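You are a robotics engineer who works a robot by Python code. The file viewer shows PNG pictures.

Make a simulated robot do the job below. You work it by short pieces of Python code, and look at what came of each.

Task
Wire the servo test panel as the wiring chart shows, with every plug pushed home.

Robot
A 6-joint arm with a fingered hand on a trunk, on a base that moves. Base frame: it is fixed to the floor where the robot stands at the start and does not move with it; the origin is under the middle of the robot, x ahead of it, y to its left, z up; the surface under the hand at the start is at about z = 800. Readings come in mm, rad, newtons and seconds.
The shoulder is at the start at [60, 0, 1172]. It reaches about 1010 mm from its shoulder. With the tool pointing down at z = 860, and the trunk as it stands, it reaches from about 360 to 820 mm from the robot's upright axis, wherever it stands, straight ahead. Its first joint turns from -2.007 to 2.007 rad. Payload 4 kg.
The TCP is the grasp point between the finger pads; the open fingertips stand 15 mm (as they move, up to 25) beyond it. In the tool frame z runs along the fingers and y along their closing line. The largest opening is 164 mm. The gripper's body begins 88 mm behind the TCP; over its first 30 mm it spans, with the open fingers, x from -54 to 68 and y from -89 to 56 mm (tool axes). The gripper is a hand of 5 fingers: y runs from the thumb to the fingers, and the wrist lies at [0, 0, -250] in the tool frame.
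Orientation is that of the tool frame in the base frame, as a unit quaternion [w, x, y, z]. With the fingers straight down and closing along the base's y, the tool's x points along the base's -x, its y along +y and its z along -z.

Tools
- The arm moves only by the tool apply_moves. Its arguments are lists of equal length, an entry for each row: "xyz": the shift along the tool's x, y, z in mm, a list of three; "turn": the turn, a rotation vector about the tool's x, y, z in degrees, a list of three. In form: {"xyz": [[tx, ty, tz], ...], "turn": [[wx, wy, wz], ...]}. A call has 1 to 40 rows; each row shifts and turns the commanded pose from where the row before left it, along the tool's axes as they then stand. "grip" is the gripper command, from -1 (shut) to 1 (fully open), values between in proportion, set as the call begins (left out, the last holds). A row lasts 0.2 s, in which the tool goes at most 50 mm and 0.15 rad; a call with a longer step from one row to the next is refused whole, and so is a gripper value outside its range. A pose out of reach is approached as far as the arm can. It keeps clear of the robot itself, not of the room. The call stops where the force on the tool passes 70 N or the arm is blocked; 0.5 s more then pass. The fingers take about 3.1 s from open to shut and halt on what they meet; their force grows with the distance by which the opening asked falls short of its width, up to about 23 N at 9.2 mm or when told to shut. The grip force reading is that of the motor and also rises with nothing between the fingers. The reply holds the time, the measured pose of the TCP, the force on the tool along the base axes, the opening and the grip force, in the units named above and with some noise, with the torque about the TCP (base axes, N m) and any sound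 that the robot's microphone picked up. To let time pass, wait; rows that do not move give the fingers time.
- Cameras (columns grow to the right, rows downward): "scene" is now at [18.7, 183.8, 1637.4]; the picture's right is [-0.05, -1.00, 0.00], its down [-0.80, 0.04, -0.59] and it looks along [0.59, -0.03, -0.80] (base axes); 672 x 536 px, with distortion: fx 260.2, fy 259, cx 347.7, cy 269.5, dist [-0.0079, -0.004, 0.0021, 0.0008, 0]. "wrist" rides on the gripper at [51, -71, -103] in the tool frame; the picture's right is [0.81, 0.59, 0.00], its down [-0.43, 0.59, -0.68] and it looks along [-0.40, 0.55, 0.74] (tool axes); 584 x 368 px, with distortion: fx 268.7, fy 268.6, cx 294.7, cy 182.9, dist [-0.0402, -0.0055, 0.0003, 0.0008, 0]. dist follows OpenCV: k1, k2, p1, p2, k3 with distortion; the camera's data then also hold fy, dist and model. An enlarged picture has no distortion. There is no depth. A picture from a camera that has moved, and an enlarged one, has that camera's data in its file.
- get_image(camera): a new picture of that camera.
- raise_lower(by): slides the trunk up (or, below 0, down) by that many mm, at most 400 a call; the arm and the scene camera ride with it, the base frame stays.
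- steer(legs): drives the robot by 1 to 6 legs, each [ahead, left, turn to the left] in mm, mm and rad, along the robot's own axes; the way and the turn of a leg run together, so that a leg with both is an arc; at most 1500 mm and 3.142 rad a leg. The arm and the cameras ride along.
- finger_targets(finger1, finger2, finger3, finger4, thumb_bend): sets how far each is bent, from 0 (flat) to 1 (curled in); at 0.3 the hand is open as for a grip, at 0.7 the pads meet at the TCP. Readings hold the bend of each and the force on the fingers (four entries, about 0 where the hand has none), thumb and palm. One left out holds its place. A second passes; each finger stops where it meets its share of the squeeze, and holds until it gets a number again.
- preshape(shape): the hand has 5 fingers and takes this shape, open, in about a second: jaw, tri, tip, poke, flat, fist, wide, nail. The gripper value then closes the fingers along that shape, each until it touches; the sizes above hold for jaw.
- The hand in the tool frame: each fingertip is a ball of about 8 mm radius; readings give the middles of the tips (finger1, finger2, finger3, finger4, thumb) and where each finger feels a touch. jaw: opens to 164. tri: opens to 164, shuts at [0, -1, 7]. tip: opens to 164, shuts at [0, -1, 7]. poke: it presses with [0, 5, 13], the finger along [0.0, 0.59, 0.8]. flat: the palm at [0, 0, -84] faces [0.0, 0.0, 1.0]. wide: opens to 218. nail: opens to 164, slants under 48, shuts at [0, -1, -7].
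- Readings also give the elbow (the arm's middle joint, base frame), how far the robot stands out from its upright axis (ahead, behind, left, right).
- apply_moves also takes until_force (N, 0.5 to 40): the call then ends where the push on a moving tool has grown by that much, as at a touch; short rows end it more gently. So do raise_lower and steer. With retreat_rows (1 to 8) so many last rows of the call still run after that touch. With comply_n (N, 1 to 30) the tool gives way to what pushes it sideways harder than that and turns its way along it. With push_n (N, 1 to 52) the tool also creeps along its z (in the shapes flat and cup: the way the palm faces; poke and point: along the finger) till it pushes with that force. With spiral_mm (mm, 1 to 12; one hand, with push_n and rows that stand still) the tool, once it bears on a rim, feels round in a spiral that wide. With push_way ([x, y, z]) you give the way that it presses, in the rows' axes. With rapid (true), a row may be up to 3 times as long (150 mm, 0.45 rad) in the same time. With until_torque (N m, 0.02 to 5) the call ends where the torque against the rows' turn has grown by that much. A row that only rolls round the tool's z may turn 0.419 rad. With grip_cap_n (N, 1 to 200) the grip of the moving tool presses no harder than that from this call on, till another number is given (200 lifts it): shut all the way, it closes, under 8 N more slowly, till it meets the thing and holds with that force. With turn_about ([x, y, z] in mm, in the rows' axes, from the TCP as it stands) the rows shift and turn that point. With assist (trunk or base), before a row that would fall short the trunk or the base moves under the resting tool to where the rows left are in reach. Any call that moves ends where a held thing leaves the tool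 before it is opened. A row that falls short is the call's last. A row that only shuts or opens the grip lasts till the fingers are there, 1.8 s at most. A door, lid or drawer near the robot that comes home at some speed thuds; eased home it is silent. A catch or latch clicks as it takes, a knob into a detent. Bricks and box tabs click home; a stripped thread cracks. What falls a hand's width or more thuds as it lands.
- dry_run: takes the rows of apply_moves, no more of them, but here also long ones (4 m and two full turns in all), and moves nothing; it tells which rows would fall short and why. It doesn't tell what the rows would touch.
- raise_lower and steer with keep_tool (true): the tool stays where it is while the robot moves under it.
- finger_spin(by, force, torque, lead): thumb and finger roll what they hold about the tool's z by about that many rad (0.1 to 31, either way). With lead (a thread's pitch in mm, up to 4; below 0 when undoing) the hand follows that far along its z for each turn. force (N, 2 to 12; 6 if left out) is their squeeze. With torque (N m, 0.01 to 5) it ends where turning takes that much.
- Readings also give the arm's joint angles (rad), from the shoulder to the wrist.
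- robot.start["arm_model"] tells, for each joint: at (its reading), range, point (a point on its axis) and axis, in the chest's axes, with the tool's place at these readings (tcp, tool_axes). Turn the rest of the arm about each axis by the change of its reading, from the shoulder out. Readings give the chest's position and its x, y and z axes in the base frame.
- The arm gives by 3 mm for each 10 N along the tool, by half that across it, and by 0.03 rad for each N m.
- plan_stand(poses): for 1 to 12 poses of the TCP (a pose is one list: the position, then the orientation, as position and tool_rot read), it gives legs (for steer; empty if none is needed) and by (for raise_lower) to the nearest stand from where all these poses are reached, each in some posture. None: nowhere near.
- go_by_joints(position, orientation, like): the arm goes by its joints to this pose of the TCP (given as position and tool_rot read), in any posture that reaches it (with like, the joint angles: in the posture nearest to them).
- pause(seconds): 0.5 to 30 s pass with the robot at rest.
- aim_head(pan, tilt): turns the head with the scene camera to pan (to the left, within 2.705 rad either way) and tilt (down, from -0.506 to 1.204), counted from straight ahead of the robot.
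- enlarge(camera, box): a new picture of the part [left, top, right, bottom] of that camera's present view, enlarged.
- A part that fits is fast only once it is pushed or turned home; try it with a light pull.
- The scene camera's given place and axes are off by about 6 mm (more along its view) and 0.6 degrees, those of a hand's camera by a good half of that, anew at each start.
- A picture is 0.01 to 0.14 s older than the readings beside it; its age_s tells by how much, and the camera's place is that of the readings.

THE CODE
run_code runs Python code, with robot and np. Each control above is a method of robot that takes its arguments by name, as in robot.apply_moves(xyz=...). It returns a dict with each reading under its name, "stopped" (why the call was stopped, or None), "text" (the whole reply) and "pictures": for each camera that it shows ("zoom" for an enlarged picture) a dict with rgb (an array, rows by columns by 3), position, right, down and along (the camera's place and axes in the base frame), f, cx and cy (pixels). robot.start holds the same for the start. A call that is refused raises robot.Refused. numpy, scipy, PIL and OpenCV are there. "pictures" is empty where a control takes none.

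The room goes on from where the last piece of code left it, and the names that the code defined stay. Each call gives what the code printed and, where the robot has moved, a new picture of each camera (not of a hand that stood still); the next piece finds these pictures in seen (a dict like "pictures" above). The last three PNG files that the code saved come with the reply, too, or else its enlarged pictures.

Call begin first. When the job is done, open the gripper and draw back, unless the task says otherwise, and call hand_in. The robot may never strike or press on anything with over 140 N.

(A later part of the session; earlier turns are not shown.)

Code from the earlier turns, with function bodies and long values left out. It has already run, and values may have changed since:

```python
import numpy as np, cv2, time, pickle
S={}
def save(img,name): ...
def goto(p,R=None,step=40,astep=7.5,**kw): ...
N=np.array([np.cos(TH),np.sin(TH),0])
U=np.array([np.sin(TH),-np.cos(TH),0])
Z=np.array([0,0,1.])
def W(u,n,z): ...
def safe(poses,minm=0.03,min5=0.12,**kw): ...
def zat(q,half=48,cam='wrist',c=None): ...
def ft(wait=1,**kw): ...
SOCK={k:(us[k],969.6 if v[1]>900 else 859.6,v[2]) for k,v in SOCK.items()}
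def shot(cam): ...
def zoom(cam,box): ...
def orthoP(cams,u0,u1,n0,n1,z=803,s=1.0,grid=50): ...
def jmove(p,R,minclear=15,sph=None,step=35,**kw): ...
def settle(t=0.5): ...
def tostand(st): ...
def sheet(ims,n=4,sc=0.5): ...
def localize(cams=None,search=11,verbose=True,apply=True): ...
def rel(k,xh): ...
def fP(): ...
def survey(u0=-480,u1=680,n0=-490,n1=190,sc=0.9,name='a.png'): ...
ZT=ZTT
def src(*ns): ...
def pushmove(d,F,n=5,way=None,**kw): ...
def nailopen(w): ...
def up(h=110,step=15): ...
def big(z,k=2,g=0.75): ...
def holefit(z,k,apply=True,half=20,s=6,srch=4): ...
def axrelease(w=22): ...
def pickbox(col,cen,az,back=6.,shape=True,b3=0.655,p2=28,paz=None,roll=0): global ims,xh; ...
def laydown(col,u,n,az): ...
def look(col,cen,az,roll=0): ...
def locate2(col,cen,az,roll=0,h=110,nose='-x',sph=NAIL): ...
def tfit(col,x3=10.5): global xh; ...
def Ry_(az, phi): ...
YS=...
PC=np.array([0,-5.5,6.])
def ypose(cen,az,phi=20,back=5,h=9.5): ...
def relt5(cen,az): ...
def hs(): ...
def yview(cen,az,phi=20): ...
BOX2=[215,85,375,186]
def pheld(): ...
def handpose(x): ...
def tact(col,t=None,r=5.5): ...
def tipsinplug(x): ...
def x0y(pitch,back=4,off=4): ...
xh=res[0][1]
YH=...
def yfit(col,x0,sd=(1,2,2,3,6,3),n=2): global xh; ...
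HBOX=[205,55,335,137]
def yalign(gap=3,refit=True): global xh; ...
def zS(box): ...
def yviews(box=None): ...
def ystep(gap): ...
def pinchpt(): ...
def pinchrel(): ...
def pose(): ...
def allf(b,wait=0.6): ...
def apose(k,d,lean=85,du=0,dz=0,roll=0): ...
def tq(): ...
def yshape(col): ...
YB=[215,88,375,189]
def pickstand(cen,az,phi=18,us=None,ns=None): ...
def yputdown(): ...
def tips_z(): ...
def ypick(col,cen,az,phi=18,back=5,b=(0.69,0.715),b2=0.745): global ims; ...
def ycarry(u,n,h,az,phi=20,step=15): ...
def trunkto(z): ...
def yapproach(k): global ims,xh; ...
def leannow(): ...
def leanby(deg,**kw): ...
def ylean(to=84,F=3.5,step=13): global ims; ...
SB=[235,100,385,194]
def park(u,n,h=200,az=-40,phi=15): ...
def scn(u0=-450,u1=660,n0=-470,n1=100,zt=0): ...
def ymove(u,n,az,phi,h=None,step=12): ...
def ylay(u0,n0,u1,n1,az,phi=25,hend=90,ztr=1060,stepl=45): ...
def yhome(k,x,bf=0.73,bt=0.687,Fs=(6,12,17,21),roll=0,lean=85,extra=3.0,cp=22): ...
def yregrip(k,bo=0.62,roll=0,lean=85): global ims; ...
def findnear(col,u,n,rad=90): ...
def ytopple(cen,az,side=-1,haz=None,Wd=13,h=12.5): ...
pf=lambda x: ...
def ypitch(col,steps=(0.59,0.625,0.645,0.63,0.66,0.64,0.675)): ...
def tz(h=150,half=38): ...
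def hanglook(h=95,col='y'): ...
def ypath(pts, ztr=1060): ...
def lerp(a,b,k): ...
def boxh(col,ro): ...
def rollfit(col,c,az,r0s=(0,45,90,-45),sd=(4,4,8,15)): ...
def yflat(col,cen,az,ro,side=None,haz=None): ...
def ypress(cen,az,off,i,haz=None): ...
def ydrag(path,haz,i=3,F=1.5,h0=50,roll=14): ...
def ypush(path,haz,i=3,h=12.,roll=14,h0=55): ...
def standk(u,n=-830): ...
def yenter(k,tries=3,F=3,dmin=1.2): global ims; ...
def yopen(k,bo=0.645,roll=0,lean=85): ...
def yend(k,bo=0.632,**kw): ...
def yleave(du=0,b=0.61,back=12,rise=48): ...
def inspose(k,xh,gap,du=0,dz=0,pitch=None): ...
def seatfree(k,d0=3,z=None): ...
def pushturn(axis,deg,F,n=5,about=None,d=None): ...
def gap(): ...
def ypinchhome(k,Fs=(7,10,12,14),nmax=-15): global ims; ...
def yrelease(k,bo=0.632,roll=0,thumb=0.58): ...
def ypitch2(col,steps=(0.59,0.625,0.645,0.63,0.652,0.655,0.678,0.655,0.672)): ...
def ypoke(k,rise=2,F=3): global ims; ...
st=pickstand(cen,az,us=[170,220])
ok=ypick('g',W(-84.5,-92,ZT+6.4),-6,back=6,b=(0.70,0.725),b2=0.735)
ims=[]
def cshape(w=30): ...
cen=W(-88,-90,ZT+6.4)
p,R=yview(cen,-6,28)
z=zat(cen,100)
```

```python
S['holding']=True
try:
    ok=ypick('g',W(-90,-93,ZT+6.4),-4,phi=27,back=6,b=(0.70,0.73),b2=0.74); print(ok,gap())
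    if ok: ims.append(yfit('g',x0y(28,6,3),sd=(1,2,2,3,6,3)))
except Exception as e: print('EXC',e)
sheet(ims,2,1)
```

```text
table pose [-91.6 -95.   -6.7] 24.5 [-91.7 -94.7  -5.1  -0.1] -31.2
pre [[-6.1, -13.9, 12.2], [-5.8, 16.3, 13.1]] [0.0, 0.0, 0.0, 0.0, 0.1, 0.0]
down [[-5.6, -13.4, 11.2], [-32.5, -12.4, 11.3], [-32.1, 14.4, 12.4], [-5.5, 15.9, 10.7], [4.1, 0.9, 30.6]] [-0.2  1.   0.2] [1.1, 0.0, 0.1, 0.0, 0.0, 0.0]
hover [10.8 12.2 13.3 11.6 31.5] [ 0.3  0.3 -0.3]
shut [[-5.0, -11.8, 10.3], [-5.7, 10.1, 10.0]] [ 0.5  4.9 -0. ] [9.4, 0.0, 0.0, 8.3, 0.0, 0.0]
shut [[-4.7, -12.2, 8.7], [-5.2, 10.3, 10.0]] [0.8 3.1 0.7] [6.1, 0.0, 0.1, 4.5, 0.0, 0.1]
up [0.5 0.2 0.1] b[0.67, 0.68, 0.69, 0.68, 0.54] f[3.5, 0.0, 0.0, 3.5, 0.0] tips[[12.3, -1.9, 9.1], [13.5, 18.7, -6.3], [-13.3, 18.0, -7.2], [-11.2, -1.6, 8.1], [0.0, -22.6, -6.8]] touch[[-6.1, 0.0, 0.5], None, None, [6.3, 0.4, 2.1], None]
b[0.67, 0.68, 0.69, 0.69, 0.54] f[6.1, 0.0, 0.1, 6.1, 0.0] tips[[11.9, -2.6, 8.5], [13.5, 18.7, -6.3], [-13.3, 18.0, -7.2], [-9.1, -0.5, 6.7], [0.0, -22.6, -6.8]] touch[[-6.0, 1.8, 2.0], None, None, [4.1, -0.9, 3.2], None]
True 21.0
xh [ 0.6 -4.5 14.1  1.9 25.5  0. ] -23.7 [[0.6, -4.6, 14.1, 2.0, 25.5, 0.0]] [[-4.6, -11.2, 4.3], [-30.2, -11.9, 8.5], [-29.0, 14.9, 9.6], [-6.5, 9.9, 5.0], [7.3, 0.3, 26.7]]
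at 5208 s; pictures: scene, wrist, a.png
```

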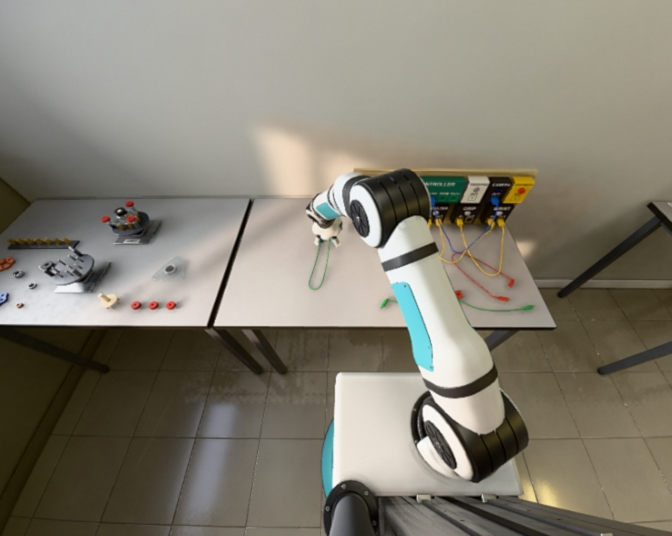

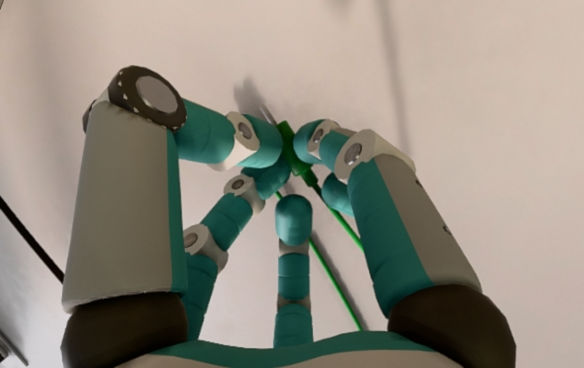

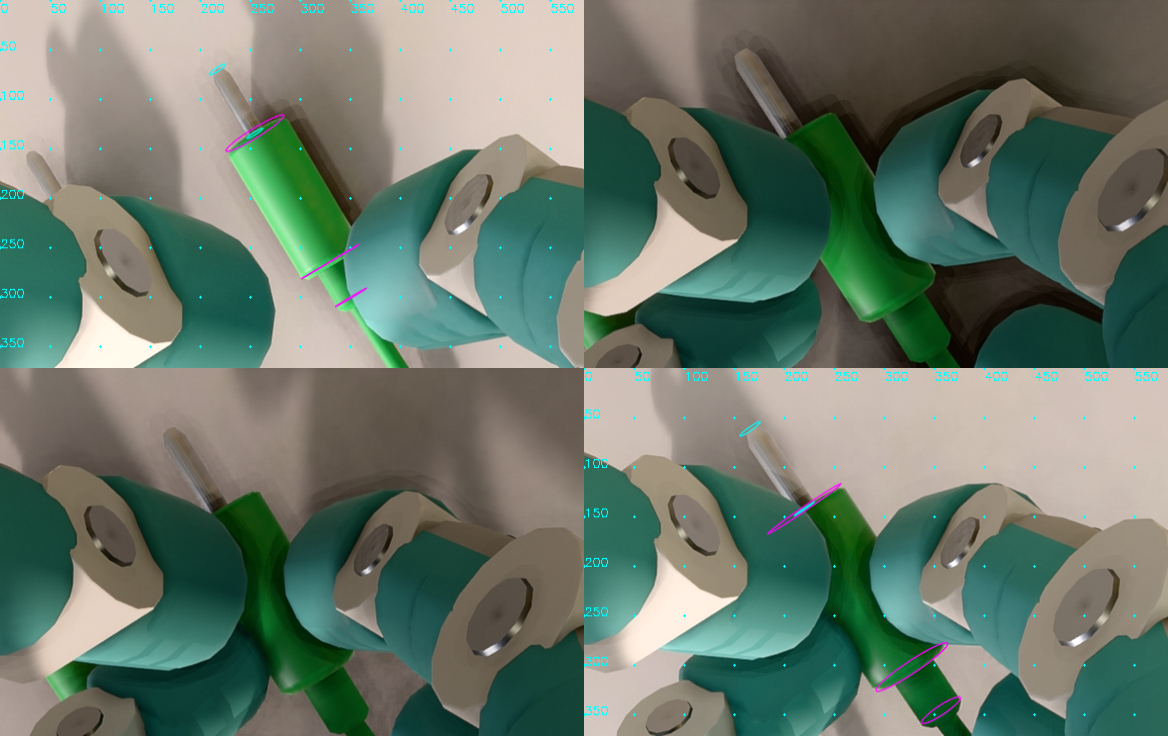

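```python
ims=[zoom('wrist',BOX2)['rgb']]
for i in range(3):
    settle(4.0); print(hs(),gap())
ims.append(zoom('wrist',BOX2)['rgb'])
r=goto(S['p']-Z*50,step=3,until_force=1.5); settle(); print(tips_z(),fP(),gap())
for F in (6,12):
    pushmove(Z*0,F,6,way=-Z); settle(0.5); print(F,tips_z(),fP(),hs(),gap())
ims.append(zoom('wrist',BOX2)['rgb'])
up(12,3); settle(); print(hs(),gap()); ims.append(zoom('wrist',BOX2)['rgb'])
sheet(ims,2,1)
```

```text
b[0.67, 0.68, 0.69, 0.69, 0.54] f[6.0, 0.1, 0.1, 5.9, 0.0] tips[[11.9, -2.6, 8.5], [13.5, 18.7, -6.3], [-13.3, 18.0, -7.2], [-9.1, -0.5, 6.7], [0.0, -22.6, -6.8]] touch[[-6.3, 1.0, 1.3], None, None, [4.0, 0.1, 2.7], None] 21.0
b[0.67, 0.68, 0.69, 0.69, 0.54] f[6.1, 0.0, 0.0, 5.9, 0.0] tips[[11.9, -2.6, 8.5], [13.5, 18.7, -6.3], [-13.3, 18.0, -7.2], [-9.1, -0.5, 6.7], [0.0, -22.6, -6.8]] touch[[-6.5, 1.8, 1.3], None, None, [4.3, -0.6, 2.3], None] 21.0
b[0.67, 0.68, 0.69, 0.69, 0.54] f[6.1, 0.1, 0.0, 5.9, 0.0] tips[[11.9, -2.6, 8.5], [13.5, 18.7, -6.3], [-13.3, 18.0, -7.2], [-9.1, -0.5, 6.7], [0.0, -22.6, -6.8]] touch[[-6.2, 1.5, 1.2], None, None, [4.0, -0.1, 1.9], None] 21.0
[10.621 14.061 15.192 11.377 33.369] [ 1.   1.2 -0. ] 21.9
6 [10.146 13.554 14.647 10.869 32.892] [ 0.9  5.2 -0.6] b[0.67, 0.68, 0.69, 0.69, 0.54] f[10.0, 0.1, 0.0, 7.5, 0.0] tips[[11.9, -2.6, 8.5], [13.5, 18.7, -6.3], [-13.3, 18.0, -7.2], [-10.0, -1.9, 7.3], [0.0, -22.6, -6.8]] touch[[-3.7, 1.8, 3.2], None, None, [5.3, 1.1, 1.8], None] 21.9
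12 [11.308 13.999 15.146 12.515 33.416] [ 2.1 11.5 -2.2] b[0.67, 0.68, 0.69, 0.68, 0.54] f[15.3, 0.1, 0.1, 8.8, 0.1] tips[[10.9, -3.3, 8.1], [13.5, 18.7, -6.3], [-13.3, 18.0, -7.2], [-10.6, -2.4, 6.3], [0.0, -22.6, -6.8]] touch[[-2.0, 3.7, 4.0], None, None, [5.7, 0.1, 2.0], None] 21.5
b[0.67, 0.68, 0.69, 0.69, 0.54] f[5.9, 0.0, 0.0, 5.7, 0.0] tips[[11.5, -2.7, 8.3], [13.5, 18.7, -6.3], [-13.3, 18.0, -7.2], [-10.2, -2.4, 7.4], [0.0, -22.6, -6.8]] touch[[-4.9, 0.9, 1.4], None, None, [5.4, 1.0, 0.9], None] 21.7
at 5230 s; pictures: scene, wrist, a.png
```

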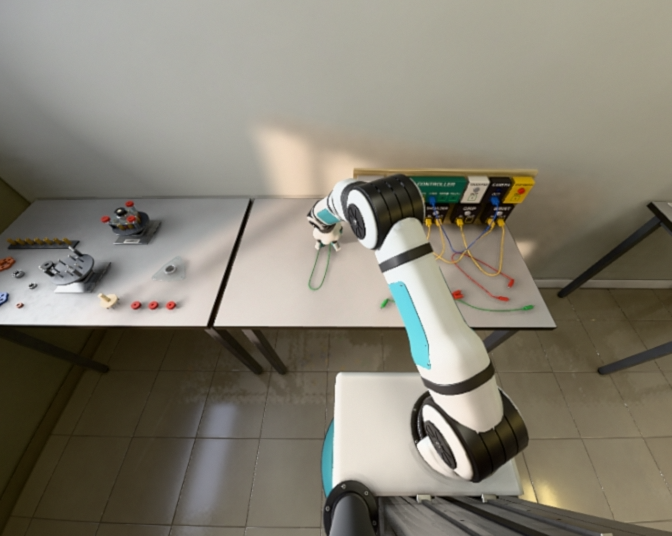

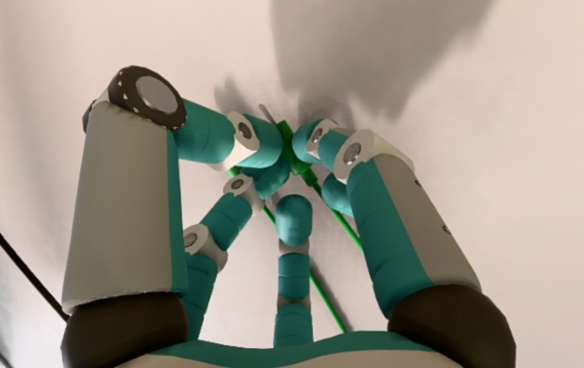

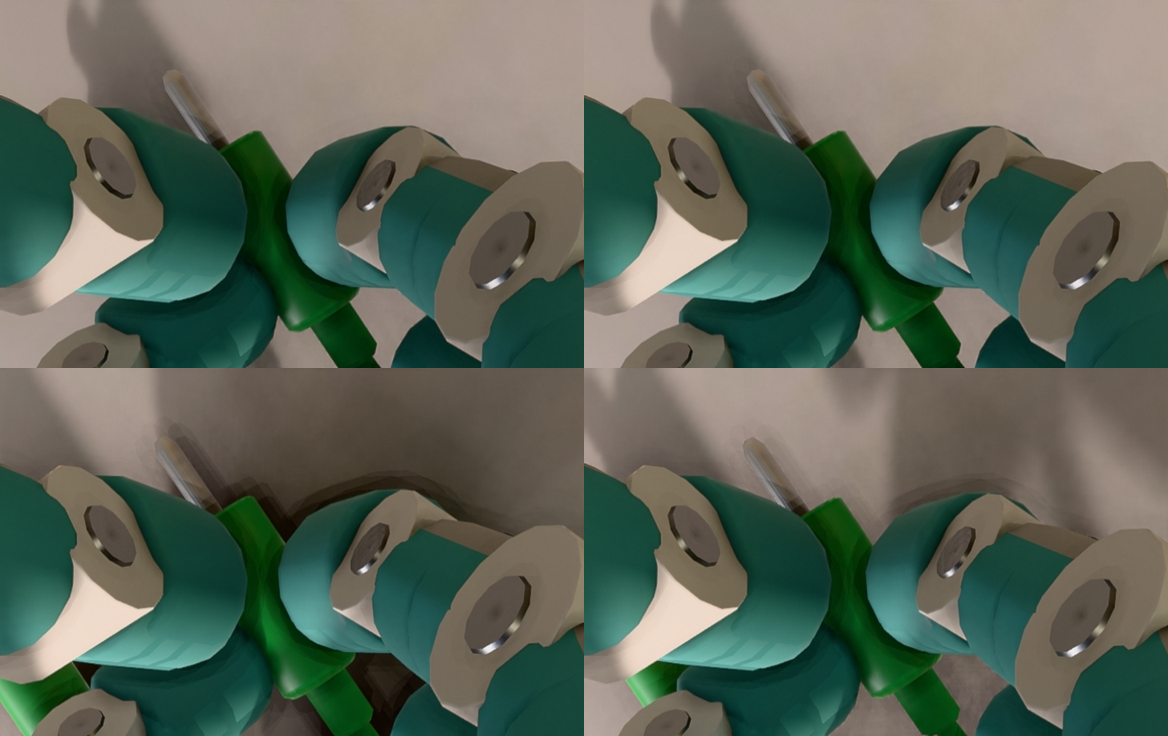

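```python
ims=[]
up(16,4); c=pinchpt(); pw=S['p']+S['R']@c; R=Ry_(-5,-3); goto(pw-R@c,R,step=5,astep=3); settle(); print(tips_z().round(1),gap())
for h in (21,17,13.5):
    dz=h-tips_z()[[0,3]].mean(); r=goto(S['p']+Z*dz,step=1.0); settle(0.5); print(tips_z().round(1),fP(),hs(),gap()); ims.append(zoom('wrist',BOX2)['rgb'])
up(8,2); settle(); print(hs(),gap()); ims.append(yfit('g',x0y(5,6,4),sd=(1,2,2,3,6,3)))
sheet(ims,2,1)
```

```text
[38.  52.7 53.5 37.9 51. ] 20.3
[22.2 36.9 37.7 22.1 35.2] [-0.  -0.3 -0.2] b[0.67, 0.68, 0.69, 0.69, 0.54] f[5.7, 0.0, 0.0, 5.6, 0.1] tips[[10.1, -1.8, 7.3], [13.5, 18.7, -6.3], [-13.3, 18.0, -7.2], [-10.2, -2.4, 7.4], [0.0, -22.6, -6.8]] touch[[-4.4, 1.1, 2.4], None, None, [4.9, 2.0, 1.4], None] 20.3
[16.9 31.6 32.4 17.5 29.9] [ 0.1  1.7 -0.3] b[0.67, 0.68, 0.69, 0.69, 0.54] f[6.0, 0.0, 0.1, 6.0, 0.0] tips[[10.1, -1.8, 7.3], [13.5, 18.7, -6.3], [-13.3, 18.0, -7.2], [-10.3, -0.7, 6.8], [0.0, -22.6, -6.8]] touch[[-4.1, 0.5, 2.4], None, None, [5.5, -0.3, 3.7], None] 20.4
[16.5 30.6 31.5 17.4 29.1] [0.1 6.5 0.7] b[0.69, 0.68, 0.69, 0.7, 0.54] f[7.9, 0.0, 0.1, 6.6, 0.0] tips[[9.2, -2.4, 6.8], [13.5, 18.7, -6.3], [-13.3, 18.0, -7.2], [-8.1, -0.7, 6.0], [0.0, -22.6, -6.8]] touch[[-3.1, -2.3, 7.0], None, None, [1.5, -3.4, 7.7], None] 17.3
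b[0.69, 0.68, 0.69, 0.7, 0.54] f[4.6, 0.0, 0.0, 4.5, 0.0] tips[[9.2, -2.4, 6.8], [13.5, 18.7, -6.3], [-13.3, 18.0, -7.2], [-8.1, -0.7, 6.0], [0.0, -22.6, -6.8]] touch[[-3.3, -2.5, 8.2], None, None, [2.1, -3.8, 8.8], None] 17.3
xh [ 0.7 -7.  14.2 -0.3 -3.6 -0. ] -5.9 [[0.7, -7.0, 14.3, -0.5, -3.9, -0.0]] [[-4.1, -8.5, 7.7], [-24.2, -12.9, 22.1], [-23.6, 13.9, 23.0], [-5.8, 8.8, 8.6], [16.9, 0.8, 20.0]]
at 5246 s; pictures: scene, wrist, a.png
```

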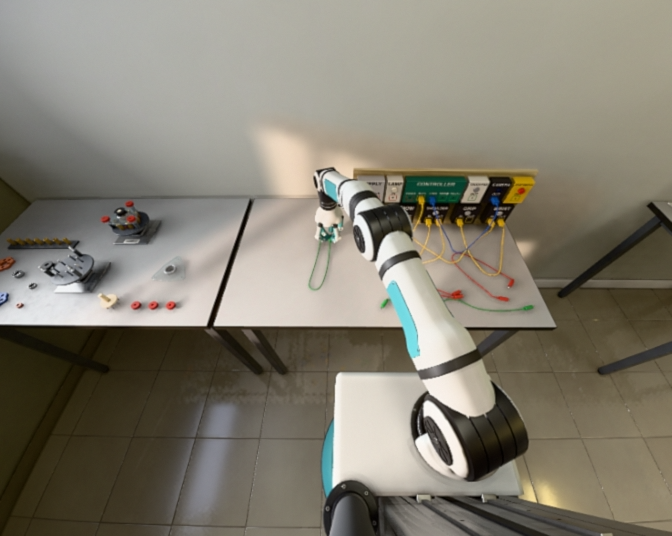

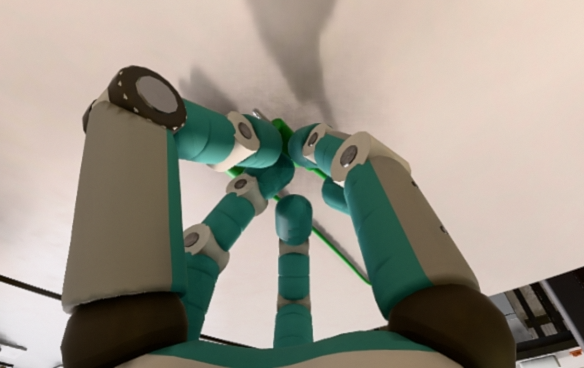

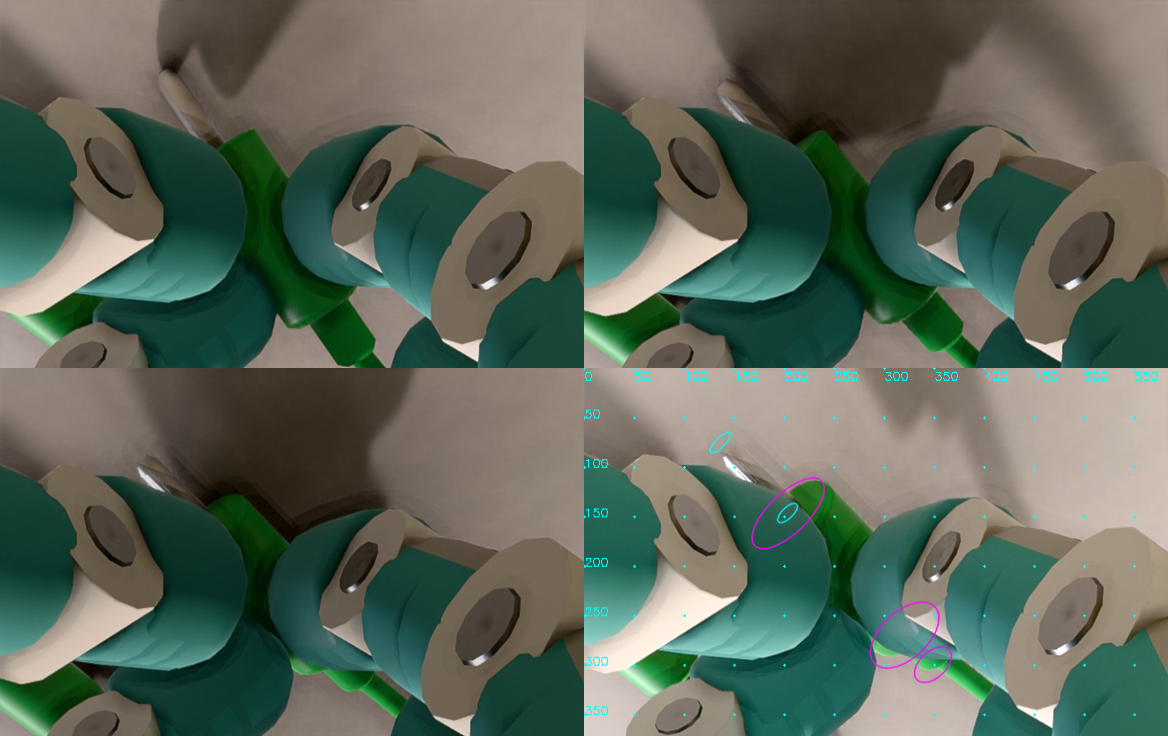

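```python
r=goto(S['p']-Z*15,step=1.5,until_force=1.5); goto(S['p']+Z*1.0); settle()
ft(finger1=0.645,finger4=0.645,wait=0.8); up(110)
cshape(34); ims=[]
for b in (0.75,0.8,0.85,0.9,1.0):
    ft(thumb_bend=b,wait=0.8); print(b,hs()); ims.append(shot('wrist')['rgb'])
c=shot('scene'); ims.append(zat(S['p']+Z*30,60,'scene',c)['rgb'][:368,:584])
sheet(ims,2,1)
```

```text
b[0.64, 0.67, 0.67, 0.64, 0.53] f[0.1, 0.0, 0.1, 0.0, 0.0] tips[[19.2, -6.2, 5.5], [14.8, 19.1, -6.8], [-14.2, 20.4, -8.1], [-20.1, -6.0, 6.3], [0.3, -24.8, -7.0]] touch[None, None, None, None, None]
0.75 b[0.64, 0.67, 0.67, 0.64, 0.74] f[0.0, 0.0, 0.0, 0.0, 0.1] tips[[19.2, -6.2, 5.5], [14.8, 19.1, -6.8], [-14.2, 20.4, -8.1], [-20.1, -6.0, 6.3], [0.3, 0.9, 1.6]] touch[None, None, None, None, None]
0.8 b[0.64, 0.67, 0.67, 0.64, 0.81] f[0.0, 0.0, 0.1, 0.1, 0.0] tips[[19.2, -6.2, 5.5], [14.8, 19.1, -6.8], [-14.2, 20.4, -8.1], [-20.1, -6.0, 6.3], [-0.1, 8.2, -5.1]] touch[None, None, None, None, None]
0.85 b[0.64, 0.67, 0.67, 0.64, 0.86] f[0.0, 0.0, 0.0, 0.0, 0.0] tips[[19.2, -6.2, 5.5], [14.8, 19.1, -6.8], [-14.2, 20.4, -8.1], [-20.1, -6.0, 6.3], [-0.4, 16.3, -16.3]] touch[None, None, None, None, None]
0.9 b[0.64, 0.67, 0.67, 0.64, 0.91] f[0.1, 0.0, 0.0, 0.0, 0.0] tips[[19.2, -6.2, 5.5], [14.8, 19.1, -6.8], [-14.2, 20.4, -8.1], [-20.1, -6.0, 6.3], [0.4, 21.0, -22.2]] touch[None, None, None, None, None]
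1.0 b[0.64, 0.67, 0.67, 0.64, 1.0] f[0.0, 0.0, 0.0, 0.0, 0.1] tips[[19.2, -6.2, 5.5], [14.8, 19.1, -6.8], [-14.2, 20.4, -8.1], [-20.1, -6.0, 6.3], [-0.7, 28.2, -39.0]] touch[None, None, None, None, None]
at 5276 s; pictures: scene, wrist, a.png
```

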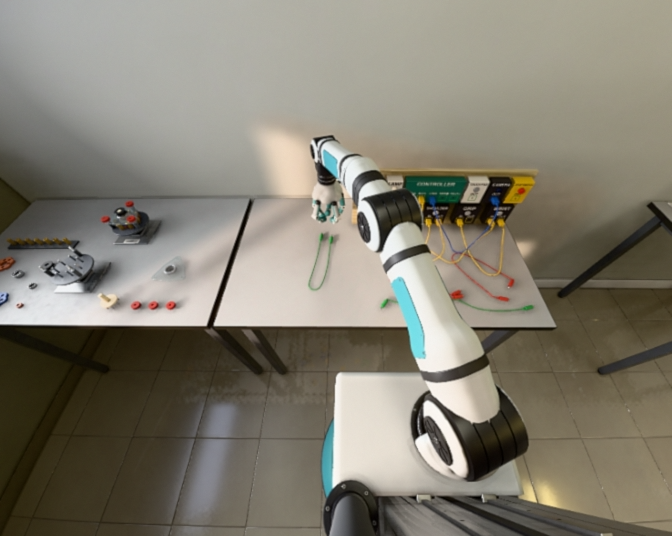

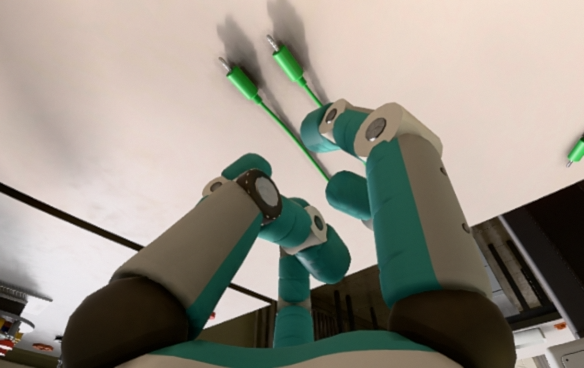

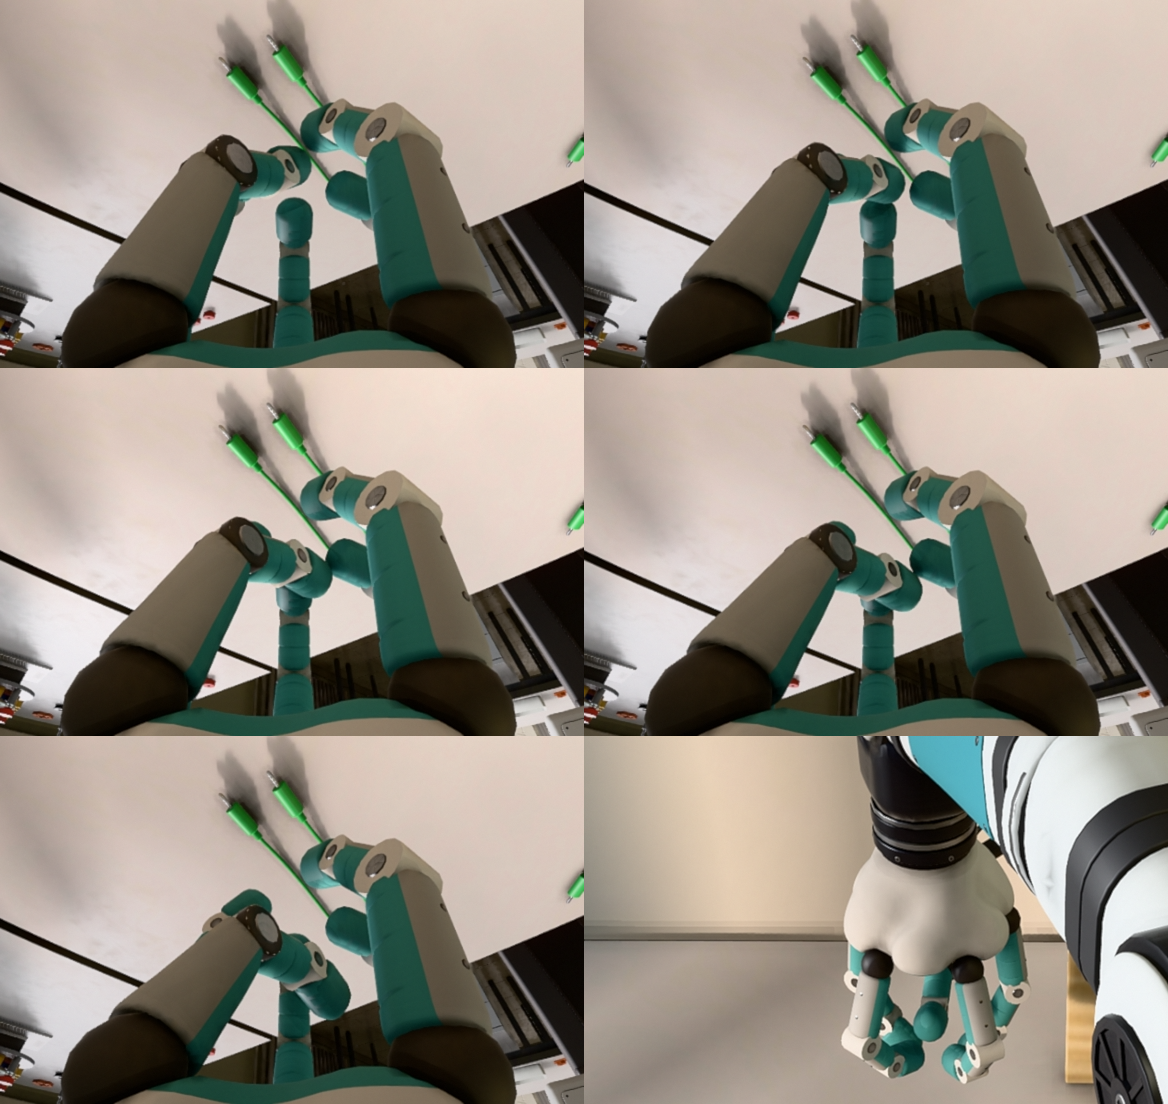

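```python
def cshape(w=32):
    nailopen(w)
    for k in range(6):
        ft(finger1=0.645,finger4=0.645,thumb_bend=1.0,wait=0.5)
        if min(S['r']['bend'][0],S['r']['bend'][3])>0.63 and S['r']['bend'][4]>0.97 and k>1: break
    print(hs())
YC=np.array([s for s in YS if not(s[0]==0 and s[1]<-20)]+[[0,-16,-30,12],[0,-45,-88,18]],float)
cen=W(-92,-97,ZT+6.4); S['holding']=True
try:
    ok=ypick('g',cen,-5,phi=26,back=6,b=(0.70,0.73),b2=0.74); print(ok,gap())
    if ok: ims.append(yfit('g',x0y(26,6,4.5),sd=(1,2,2,3,6,3)))
except Exception as e: print('EXC',e)
sheet(ims,2,1)
```

```text
EXC clearance -0.13551646118099825
at 5276 s; pictures: a.png
```

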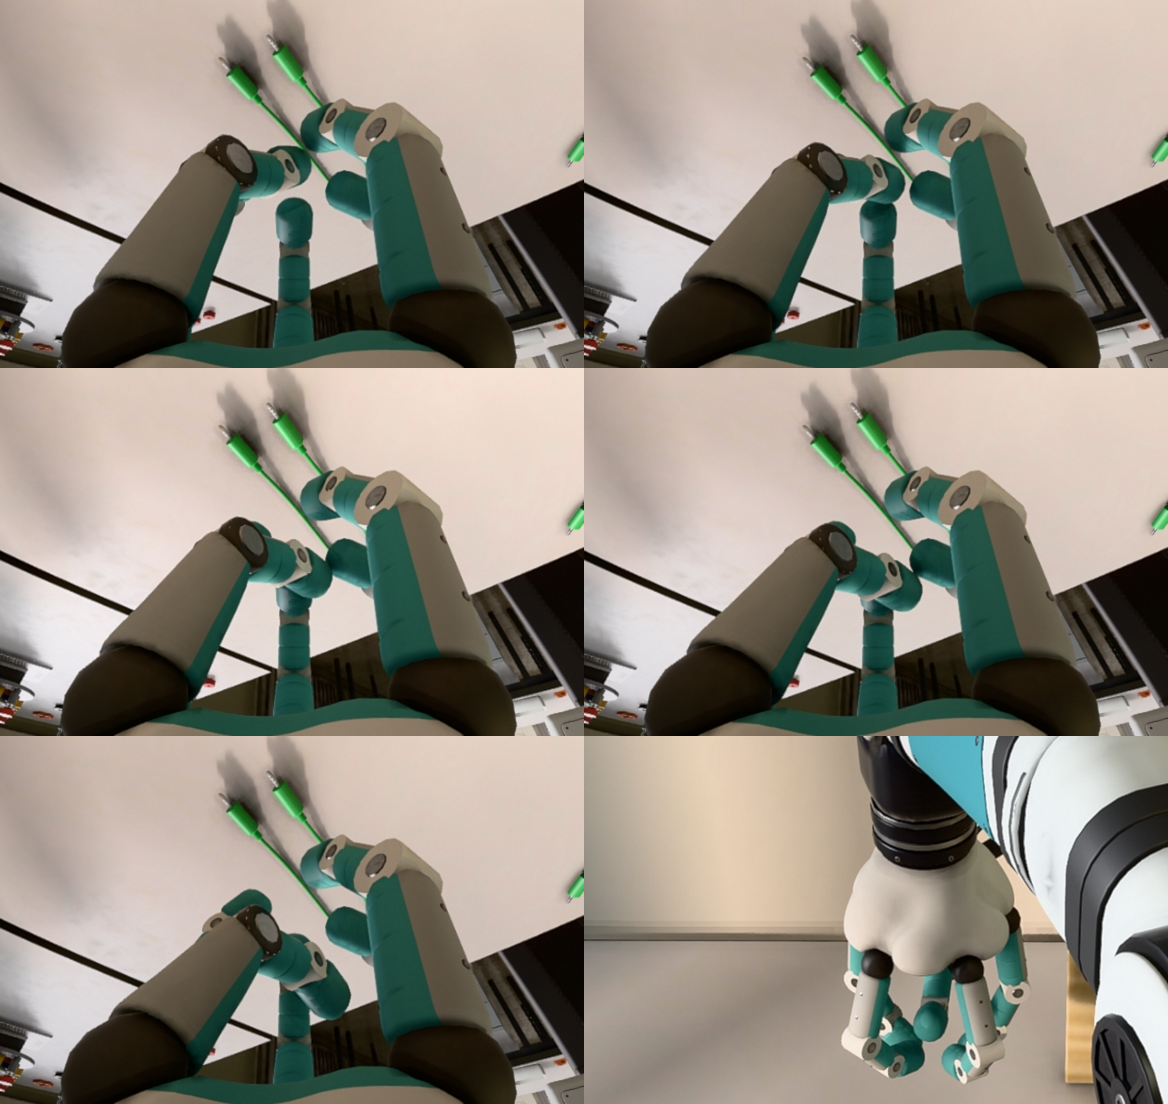

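```python
goto(S['p']-N*30-U*15,step=10); settle()
try:
    ok=ypick('g',cen,-5,phi=26,back=6,b=(0.70,0.73),b2=0.74); print(ok,gap())
    if ok: ims.append(yfit('g',x0y(26,6,4.5),sd=(1,2,2,3,6,3)))
except Exception as e: print('EXC',e)
sheet(ims,2,1)
```

```text
table pose [-92.8 -96.9  -6.5] 10.5 [-92.7 -97.1  -5.6   0.2] -41.2
pre [[-6.8, -15.3, 14.5], [-6.6, 15.1, 12.8]] [0.0, 0.0, 0.0, 0.0, 0.0, 0.0]
down [[-6.9, -14.0, 12.0], [-34.0, -13.7, 12.0], [-35.9, 15.3, 12.5], [-6.5, 15.7, 10.0], [-58.0, 0.4, 38.7]] [-0.4  1.9 -0. ] [0.1, 0.1, 0.1, 2.6, 0.1, 0.1]
hover [13.6 13.7 14.2 12.5 39.7] [-0.3 -0.3  0.1]
shut [[-8.3, -12.5, 10.4], [-8.6, 11.2, 9.4]] [ 0.6  4.4 -1. ] [4.1, 0.0, 0.0, 2.9, 0.0, 0.0]
shut [[-8.6, -10.7, 9.4], [-8.6, 11.3, 9.8]] [0.3 2.8 0.2] [8.0, 0.1, 0.1, 6.8, 0.0, 0.1]
up [-0.1 -0.3 -0. ] b[0.67, 0.67, 0.67, 0.68, 1.0] f[6.2, 0.1, 0.0, 6.3, 0.0] tips[[10.8, -2.9, 8.3], [14.8, 19.1, -6.8], [-14.2, 20.4, -8.1], [-11.2, -3.2, 7.9], [0.7, 28.3, -40.1]] touch[[-4.9, 0.7, 0.6], None, None, [5.4, 1.1, 1.1], None]
b[0.68, 0.67, 0.67, 0.68, 1.0] f[6.5, 0.1, 0.0, 6.4, 0.1] tips[[11.2, -1.5, 7.7], [14.8, 19.1, -6.8], [-14.2, 20.4, -8.1], [-10.6, -2.0, 8.3], [0.2, 27.1, -40.5]] touch[[-4.9, 0.5, 0.4], None, None, [5.5, 0.9, 1.0], None]
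True 21.8
xh [ 0.3 -7.6 15.3 -0.7 24.8  0. ] -35.4 [[0.3, -7.6, 15.3, -0.7, 24.7, 0.0]] [[-8.6, -11.0, 4.4], [-33.3, -14.9, 8.9], [-35.4, 14.1, 9.5], [-8.1, 10.8, 4.0], [-54.8, -0.5, 36.1]]
at 5299 s; pictures: scene, wrist, a.png
```

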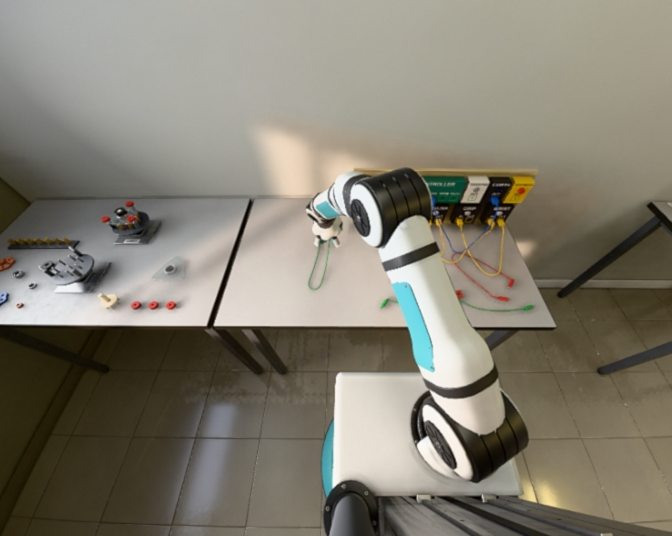

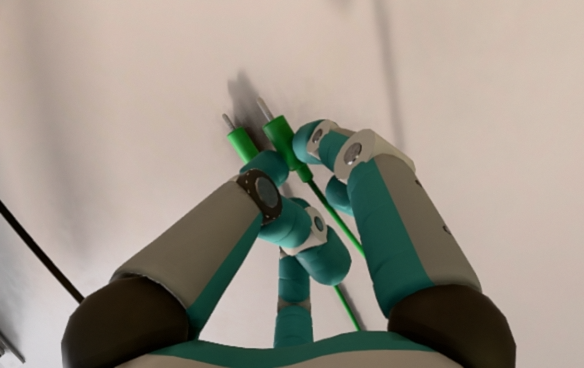

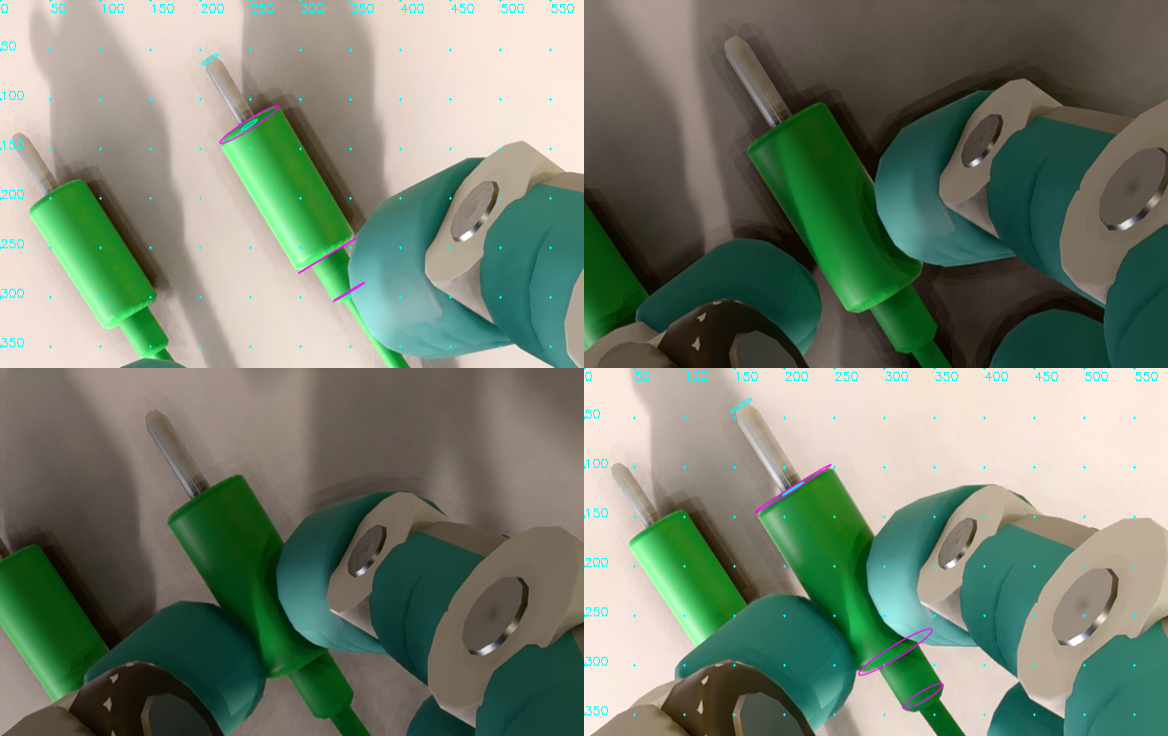

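```python
YH0=YH.copy(); YH=YC
ycarry(-70,-200,70,-15,22); print(gap())
ycarry(60,-230,140,-25,22); print(gap())
standk(400); ycarry(200,-230,170,-25,20); print(gap())
standk(610); ycarry(345,-190,185,-10,24); print(gap(),hs())
ims=[yfit('g',xh,sd=(1,2,2,3,6,3))]; ims.append(scn()[:368,:584]); sheet(ims,2,1)
```

```text
carry [ -70. -200.  870.] [0.4 0.1 0. ] [6.4, 0.1, 0.1, 6.5, 0.0, 0.0] [-0.499, 0.675, 0.0, 1.742, -0.555, 0.508, -1.92]
21.8
carry [  57. -230.  939.] [-0.3 -0.4  0. ] [6.5, 0.0, 0.0, 6.5, 0.0, 0.0] [-0.311, 0.4, 0.0, 1.983, -0.517, 0.527, -1.981]
21.8
stand None [ 400.76 -831.62   -0.   1128.6 ]
carry [ 201. -228.  969.] [-0.1 -0.4 -0.1] [6.3, 0.0, 0.0, 6.3, 0.0, 0.1] [-0.476, 0.428, 0.0, 1.836, -0.435, 0.702, -1.92]
21.8
stand None [ 606.31 -828.07   -0.   1128.5 ]
carry [ 344. -188.  984.] [ 0.3 -0.4 -0.1] [6.0, 0.0, 0.0, 5.9, 0.1, 0.1] [-0.538, 0.501, 0.0, 1.7, -0.452, 0.66, -2.112]
21.8 b[0.68, 0.67, 0.67, 0.68, 1.0] f[6.0, 0.0, 0.0, 5.9, 0.1] tips[[11.2, -1.5, 7.7], [14.8, 19.1, -6.8], [-14.2, 20.4, -8.1], [-10.6, -2.0, 8.3], [0.4, 27.4, -40.3]] touch[[-5.0, 1.0, 2.3], None, None, [5.0, 0.4, 0.1], None]
xh [ 0.8 -8.3 15.3 -2.2 21.7  0. ] -37.4 [[0.8, -8.3, 15.3, -2.2, 21.7, 0.0]] [[-8.7, -10.8, 4.6], [-33.1, -15.3, 10.5], [-35.9, 13.6, 11.2], [-8.9, 11.0, 4.2], [-53.7, -1.7, 38.5]]
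at 5324 s; pictures: scene, wrist, a.png
```

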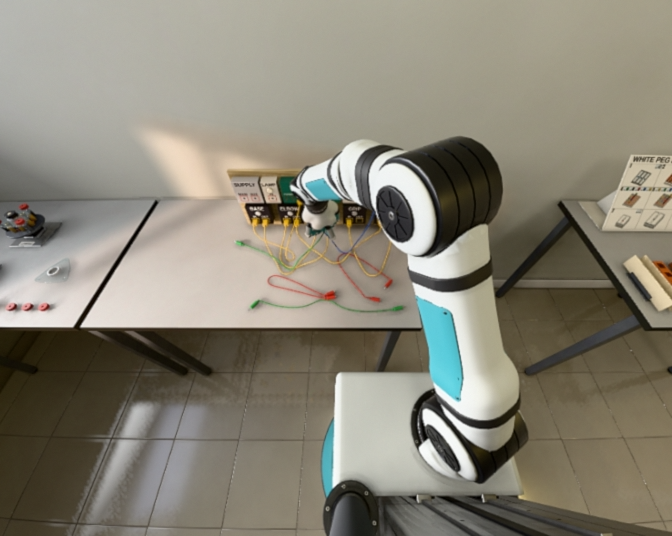

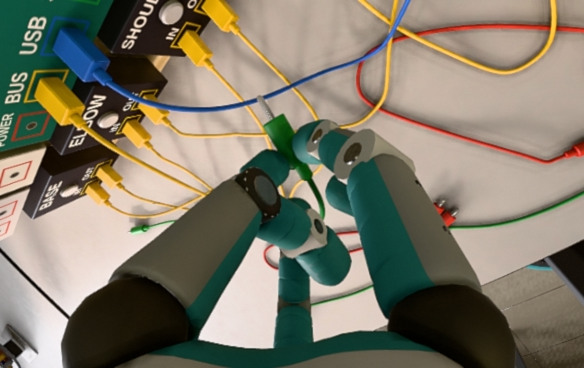

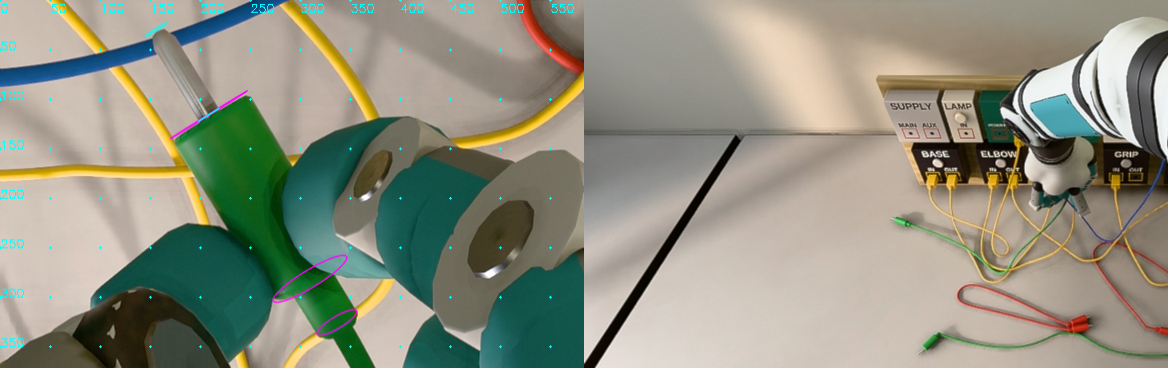

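```python
def capproach(k,npp=18):
    global xh,ims
    col=SOCK[k][2]; S['holding']=True; ims=[]; S['np']=npp
    p,R=inspose(k,xh,50); jmove(p+Z*8,R,sph=YC,step=15,minclear=2); settle(0.8)
    if not pheld(): raise Exception('lost')
    try: localize()
    except Exception as e: print('localize',e)
    ims.append(yfit(col,xh,sd=(1,1.5,1.5,3,4,3)))
    p,R=inspose(k,xh,16); safe([(p,R)],step=6); settle(0.8); localize()
    ims.append(yfit(col,xh,sd=(.5,.7,.7,1,1.5,1),n=1))
    p,R=inspose(k,xh,5); safe([(p,R)],step=4); settle(0.6)
    holefit(zS(HBOX),k); print(rel(k,xh),gap()); ims+=yviews()
capproach('TOUCH'); sheet(ims,2,1); print(HBOX,YB,SB,BOX2); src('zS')
```

```text
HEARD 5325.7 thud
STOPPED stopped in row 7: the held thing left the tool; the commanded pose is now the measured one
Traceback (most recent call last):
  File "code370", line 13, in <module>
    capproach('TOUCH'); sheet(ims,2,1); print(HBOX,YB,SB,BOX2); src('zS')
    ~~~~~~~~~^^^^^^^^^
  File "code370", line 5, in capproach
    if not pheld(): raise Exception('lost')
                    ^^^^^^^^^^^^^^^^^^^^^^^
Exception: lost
at 5327 s; pictures: scene, wrist
```

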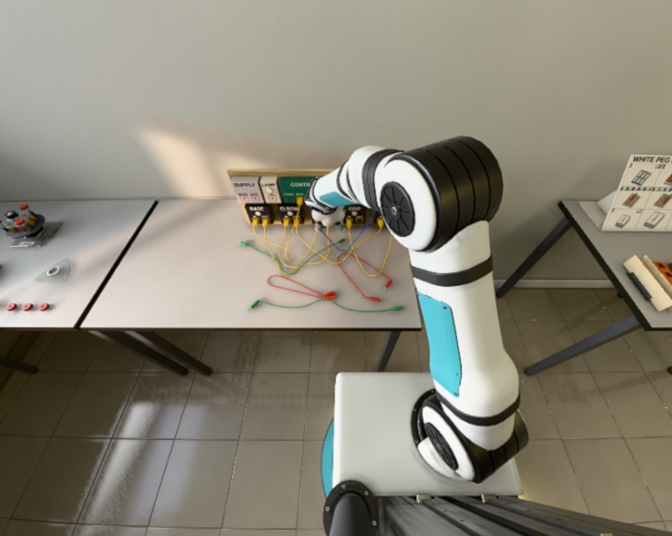

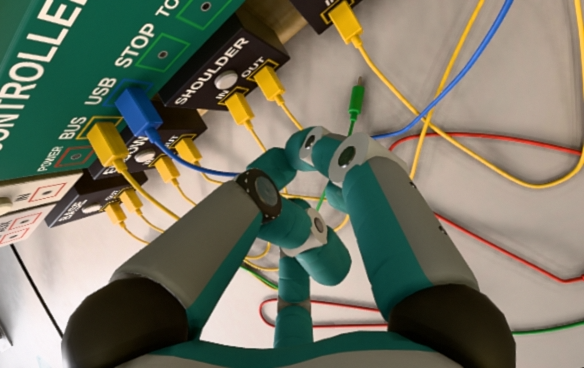

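```python
goto(S['p']+Z*40-N*40,step=10); settle()
z=zat(W(370,-130,ZT+7),110); save(big(z,2),'b.png')
park(620,-330,280,az=-30,phi=12)
standk(400)
survey(-150,680,-490,60,sc=1.35)
```

```text
stand None [ 433.68 -827.42   -0.   1129.3 ]
stand None [ 418.29 -835.43   -0.   1128.8 ]
at 5340 s; pictures: scene, wrist, b.png, a.png
```

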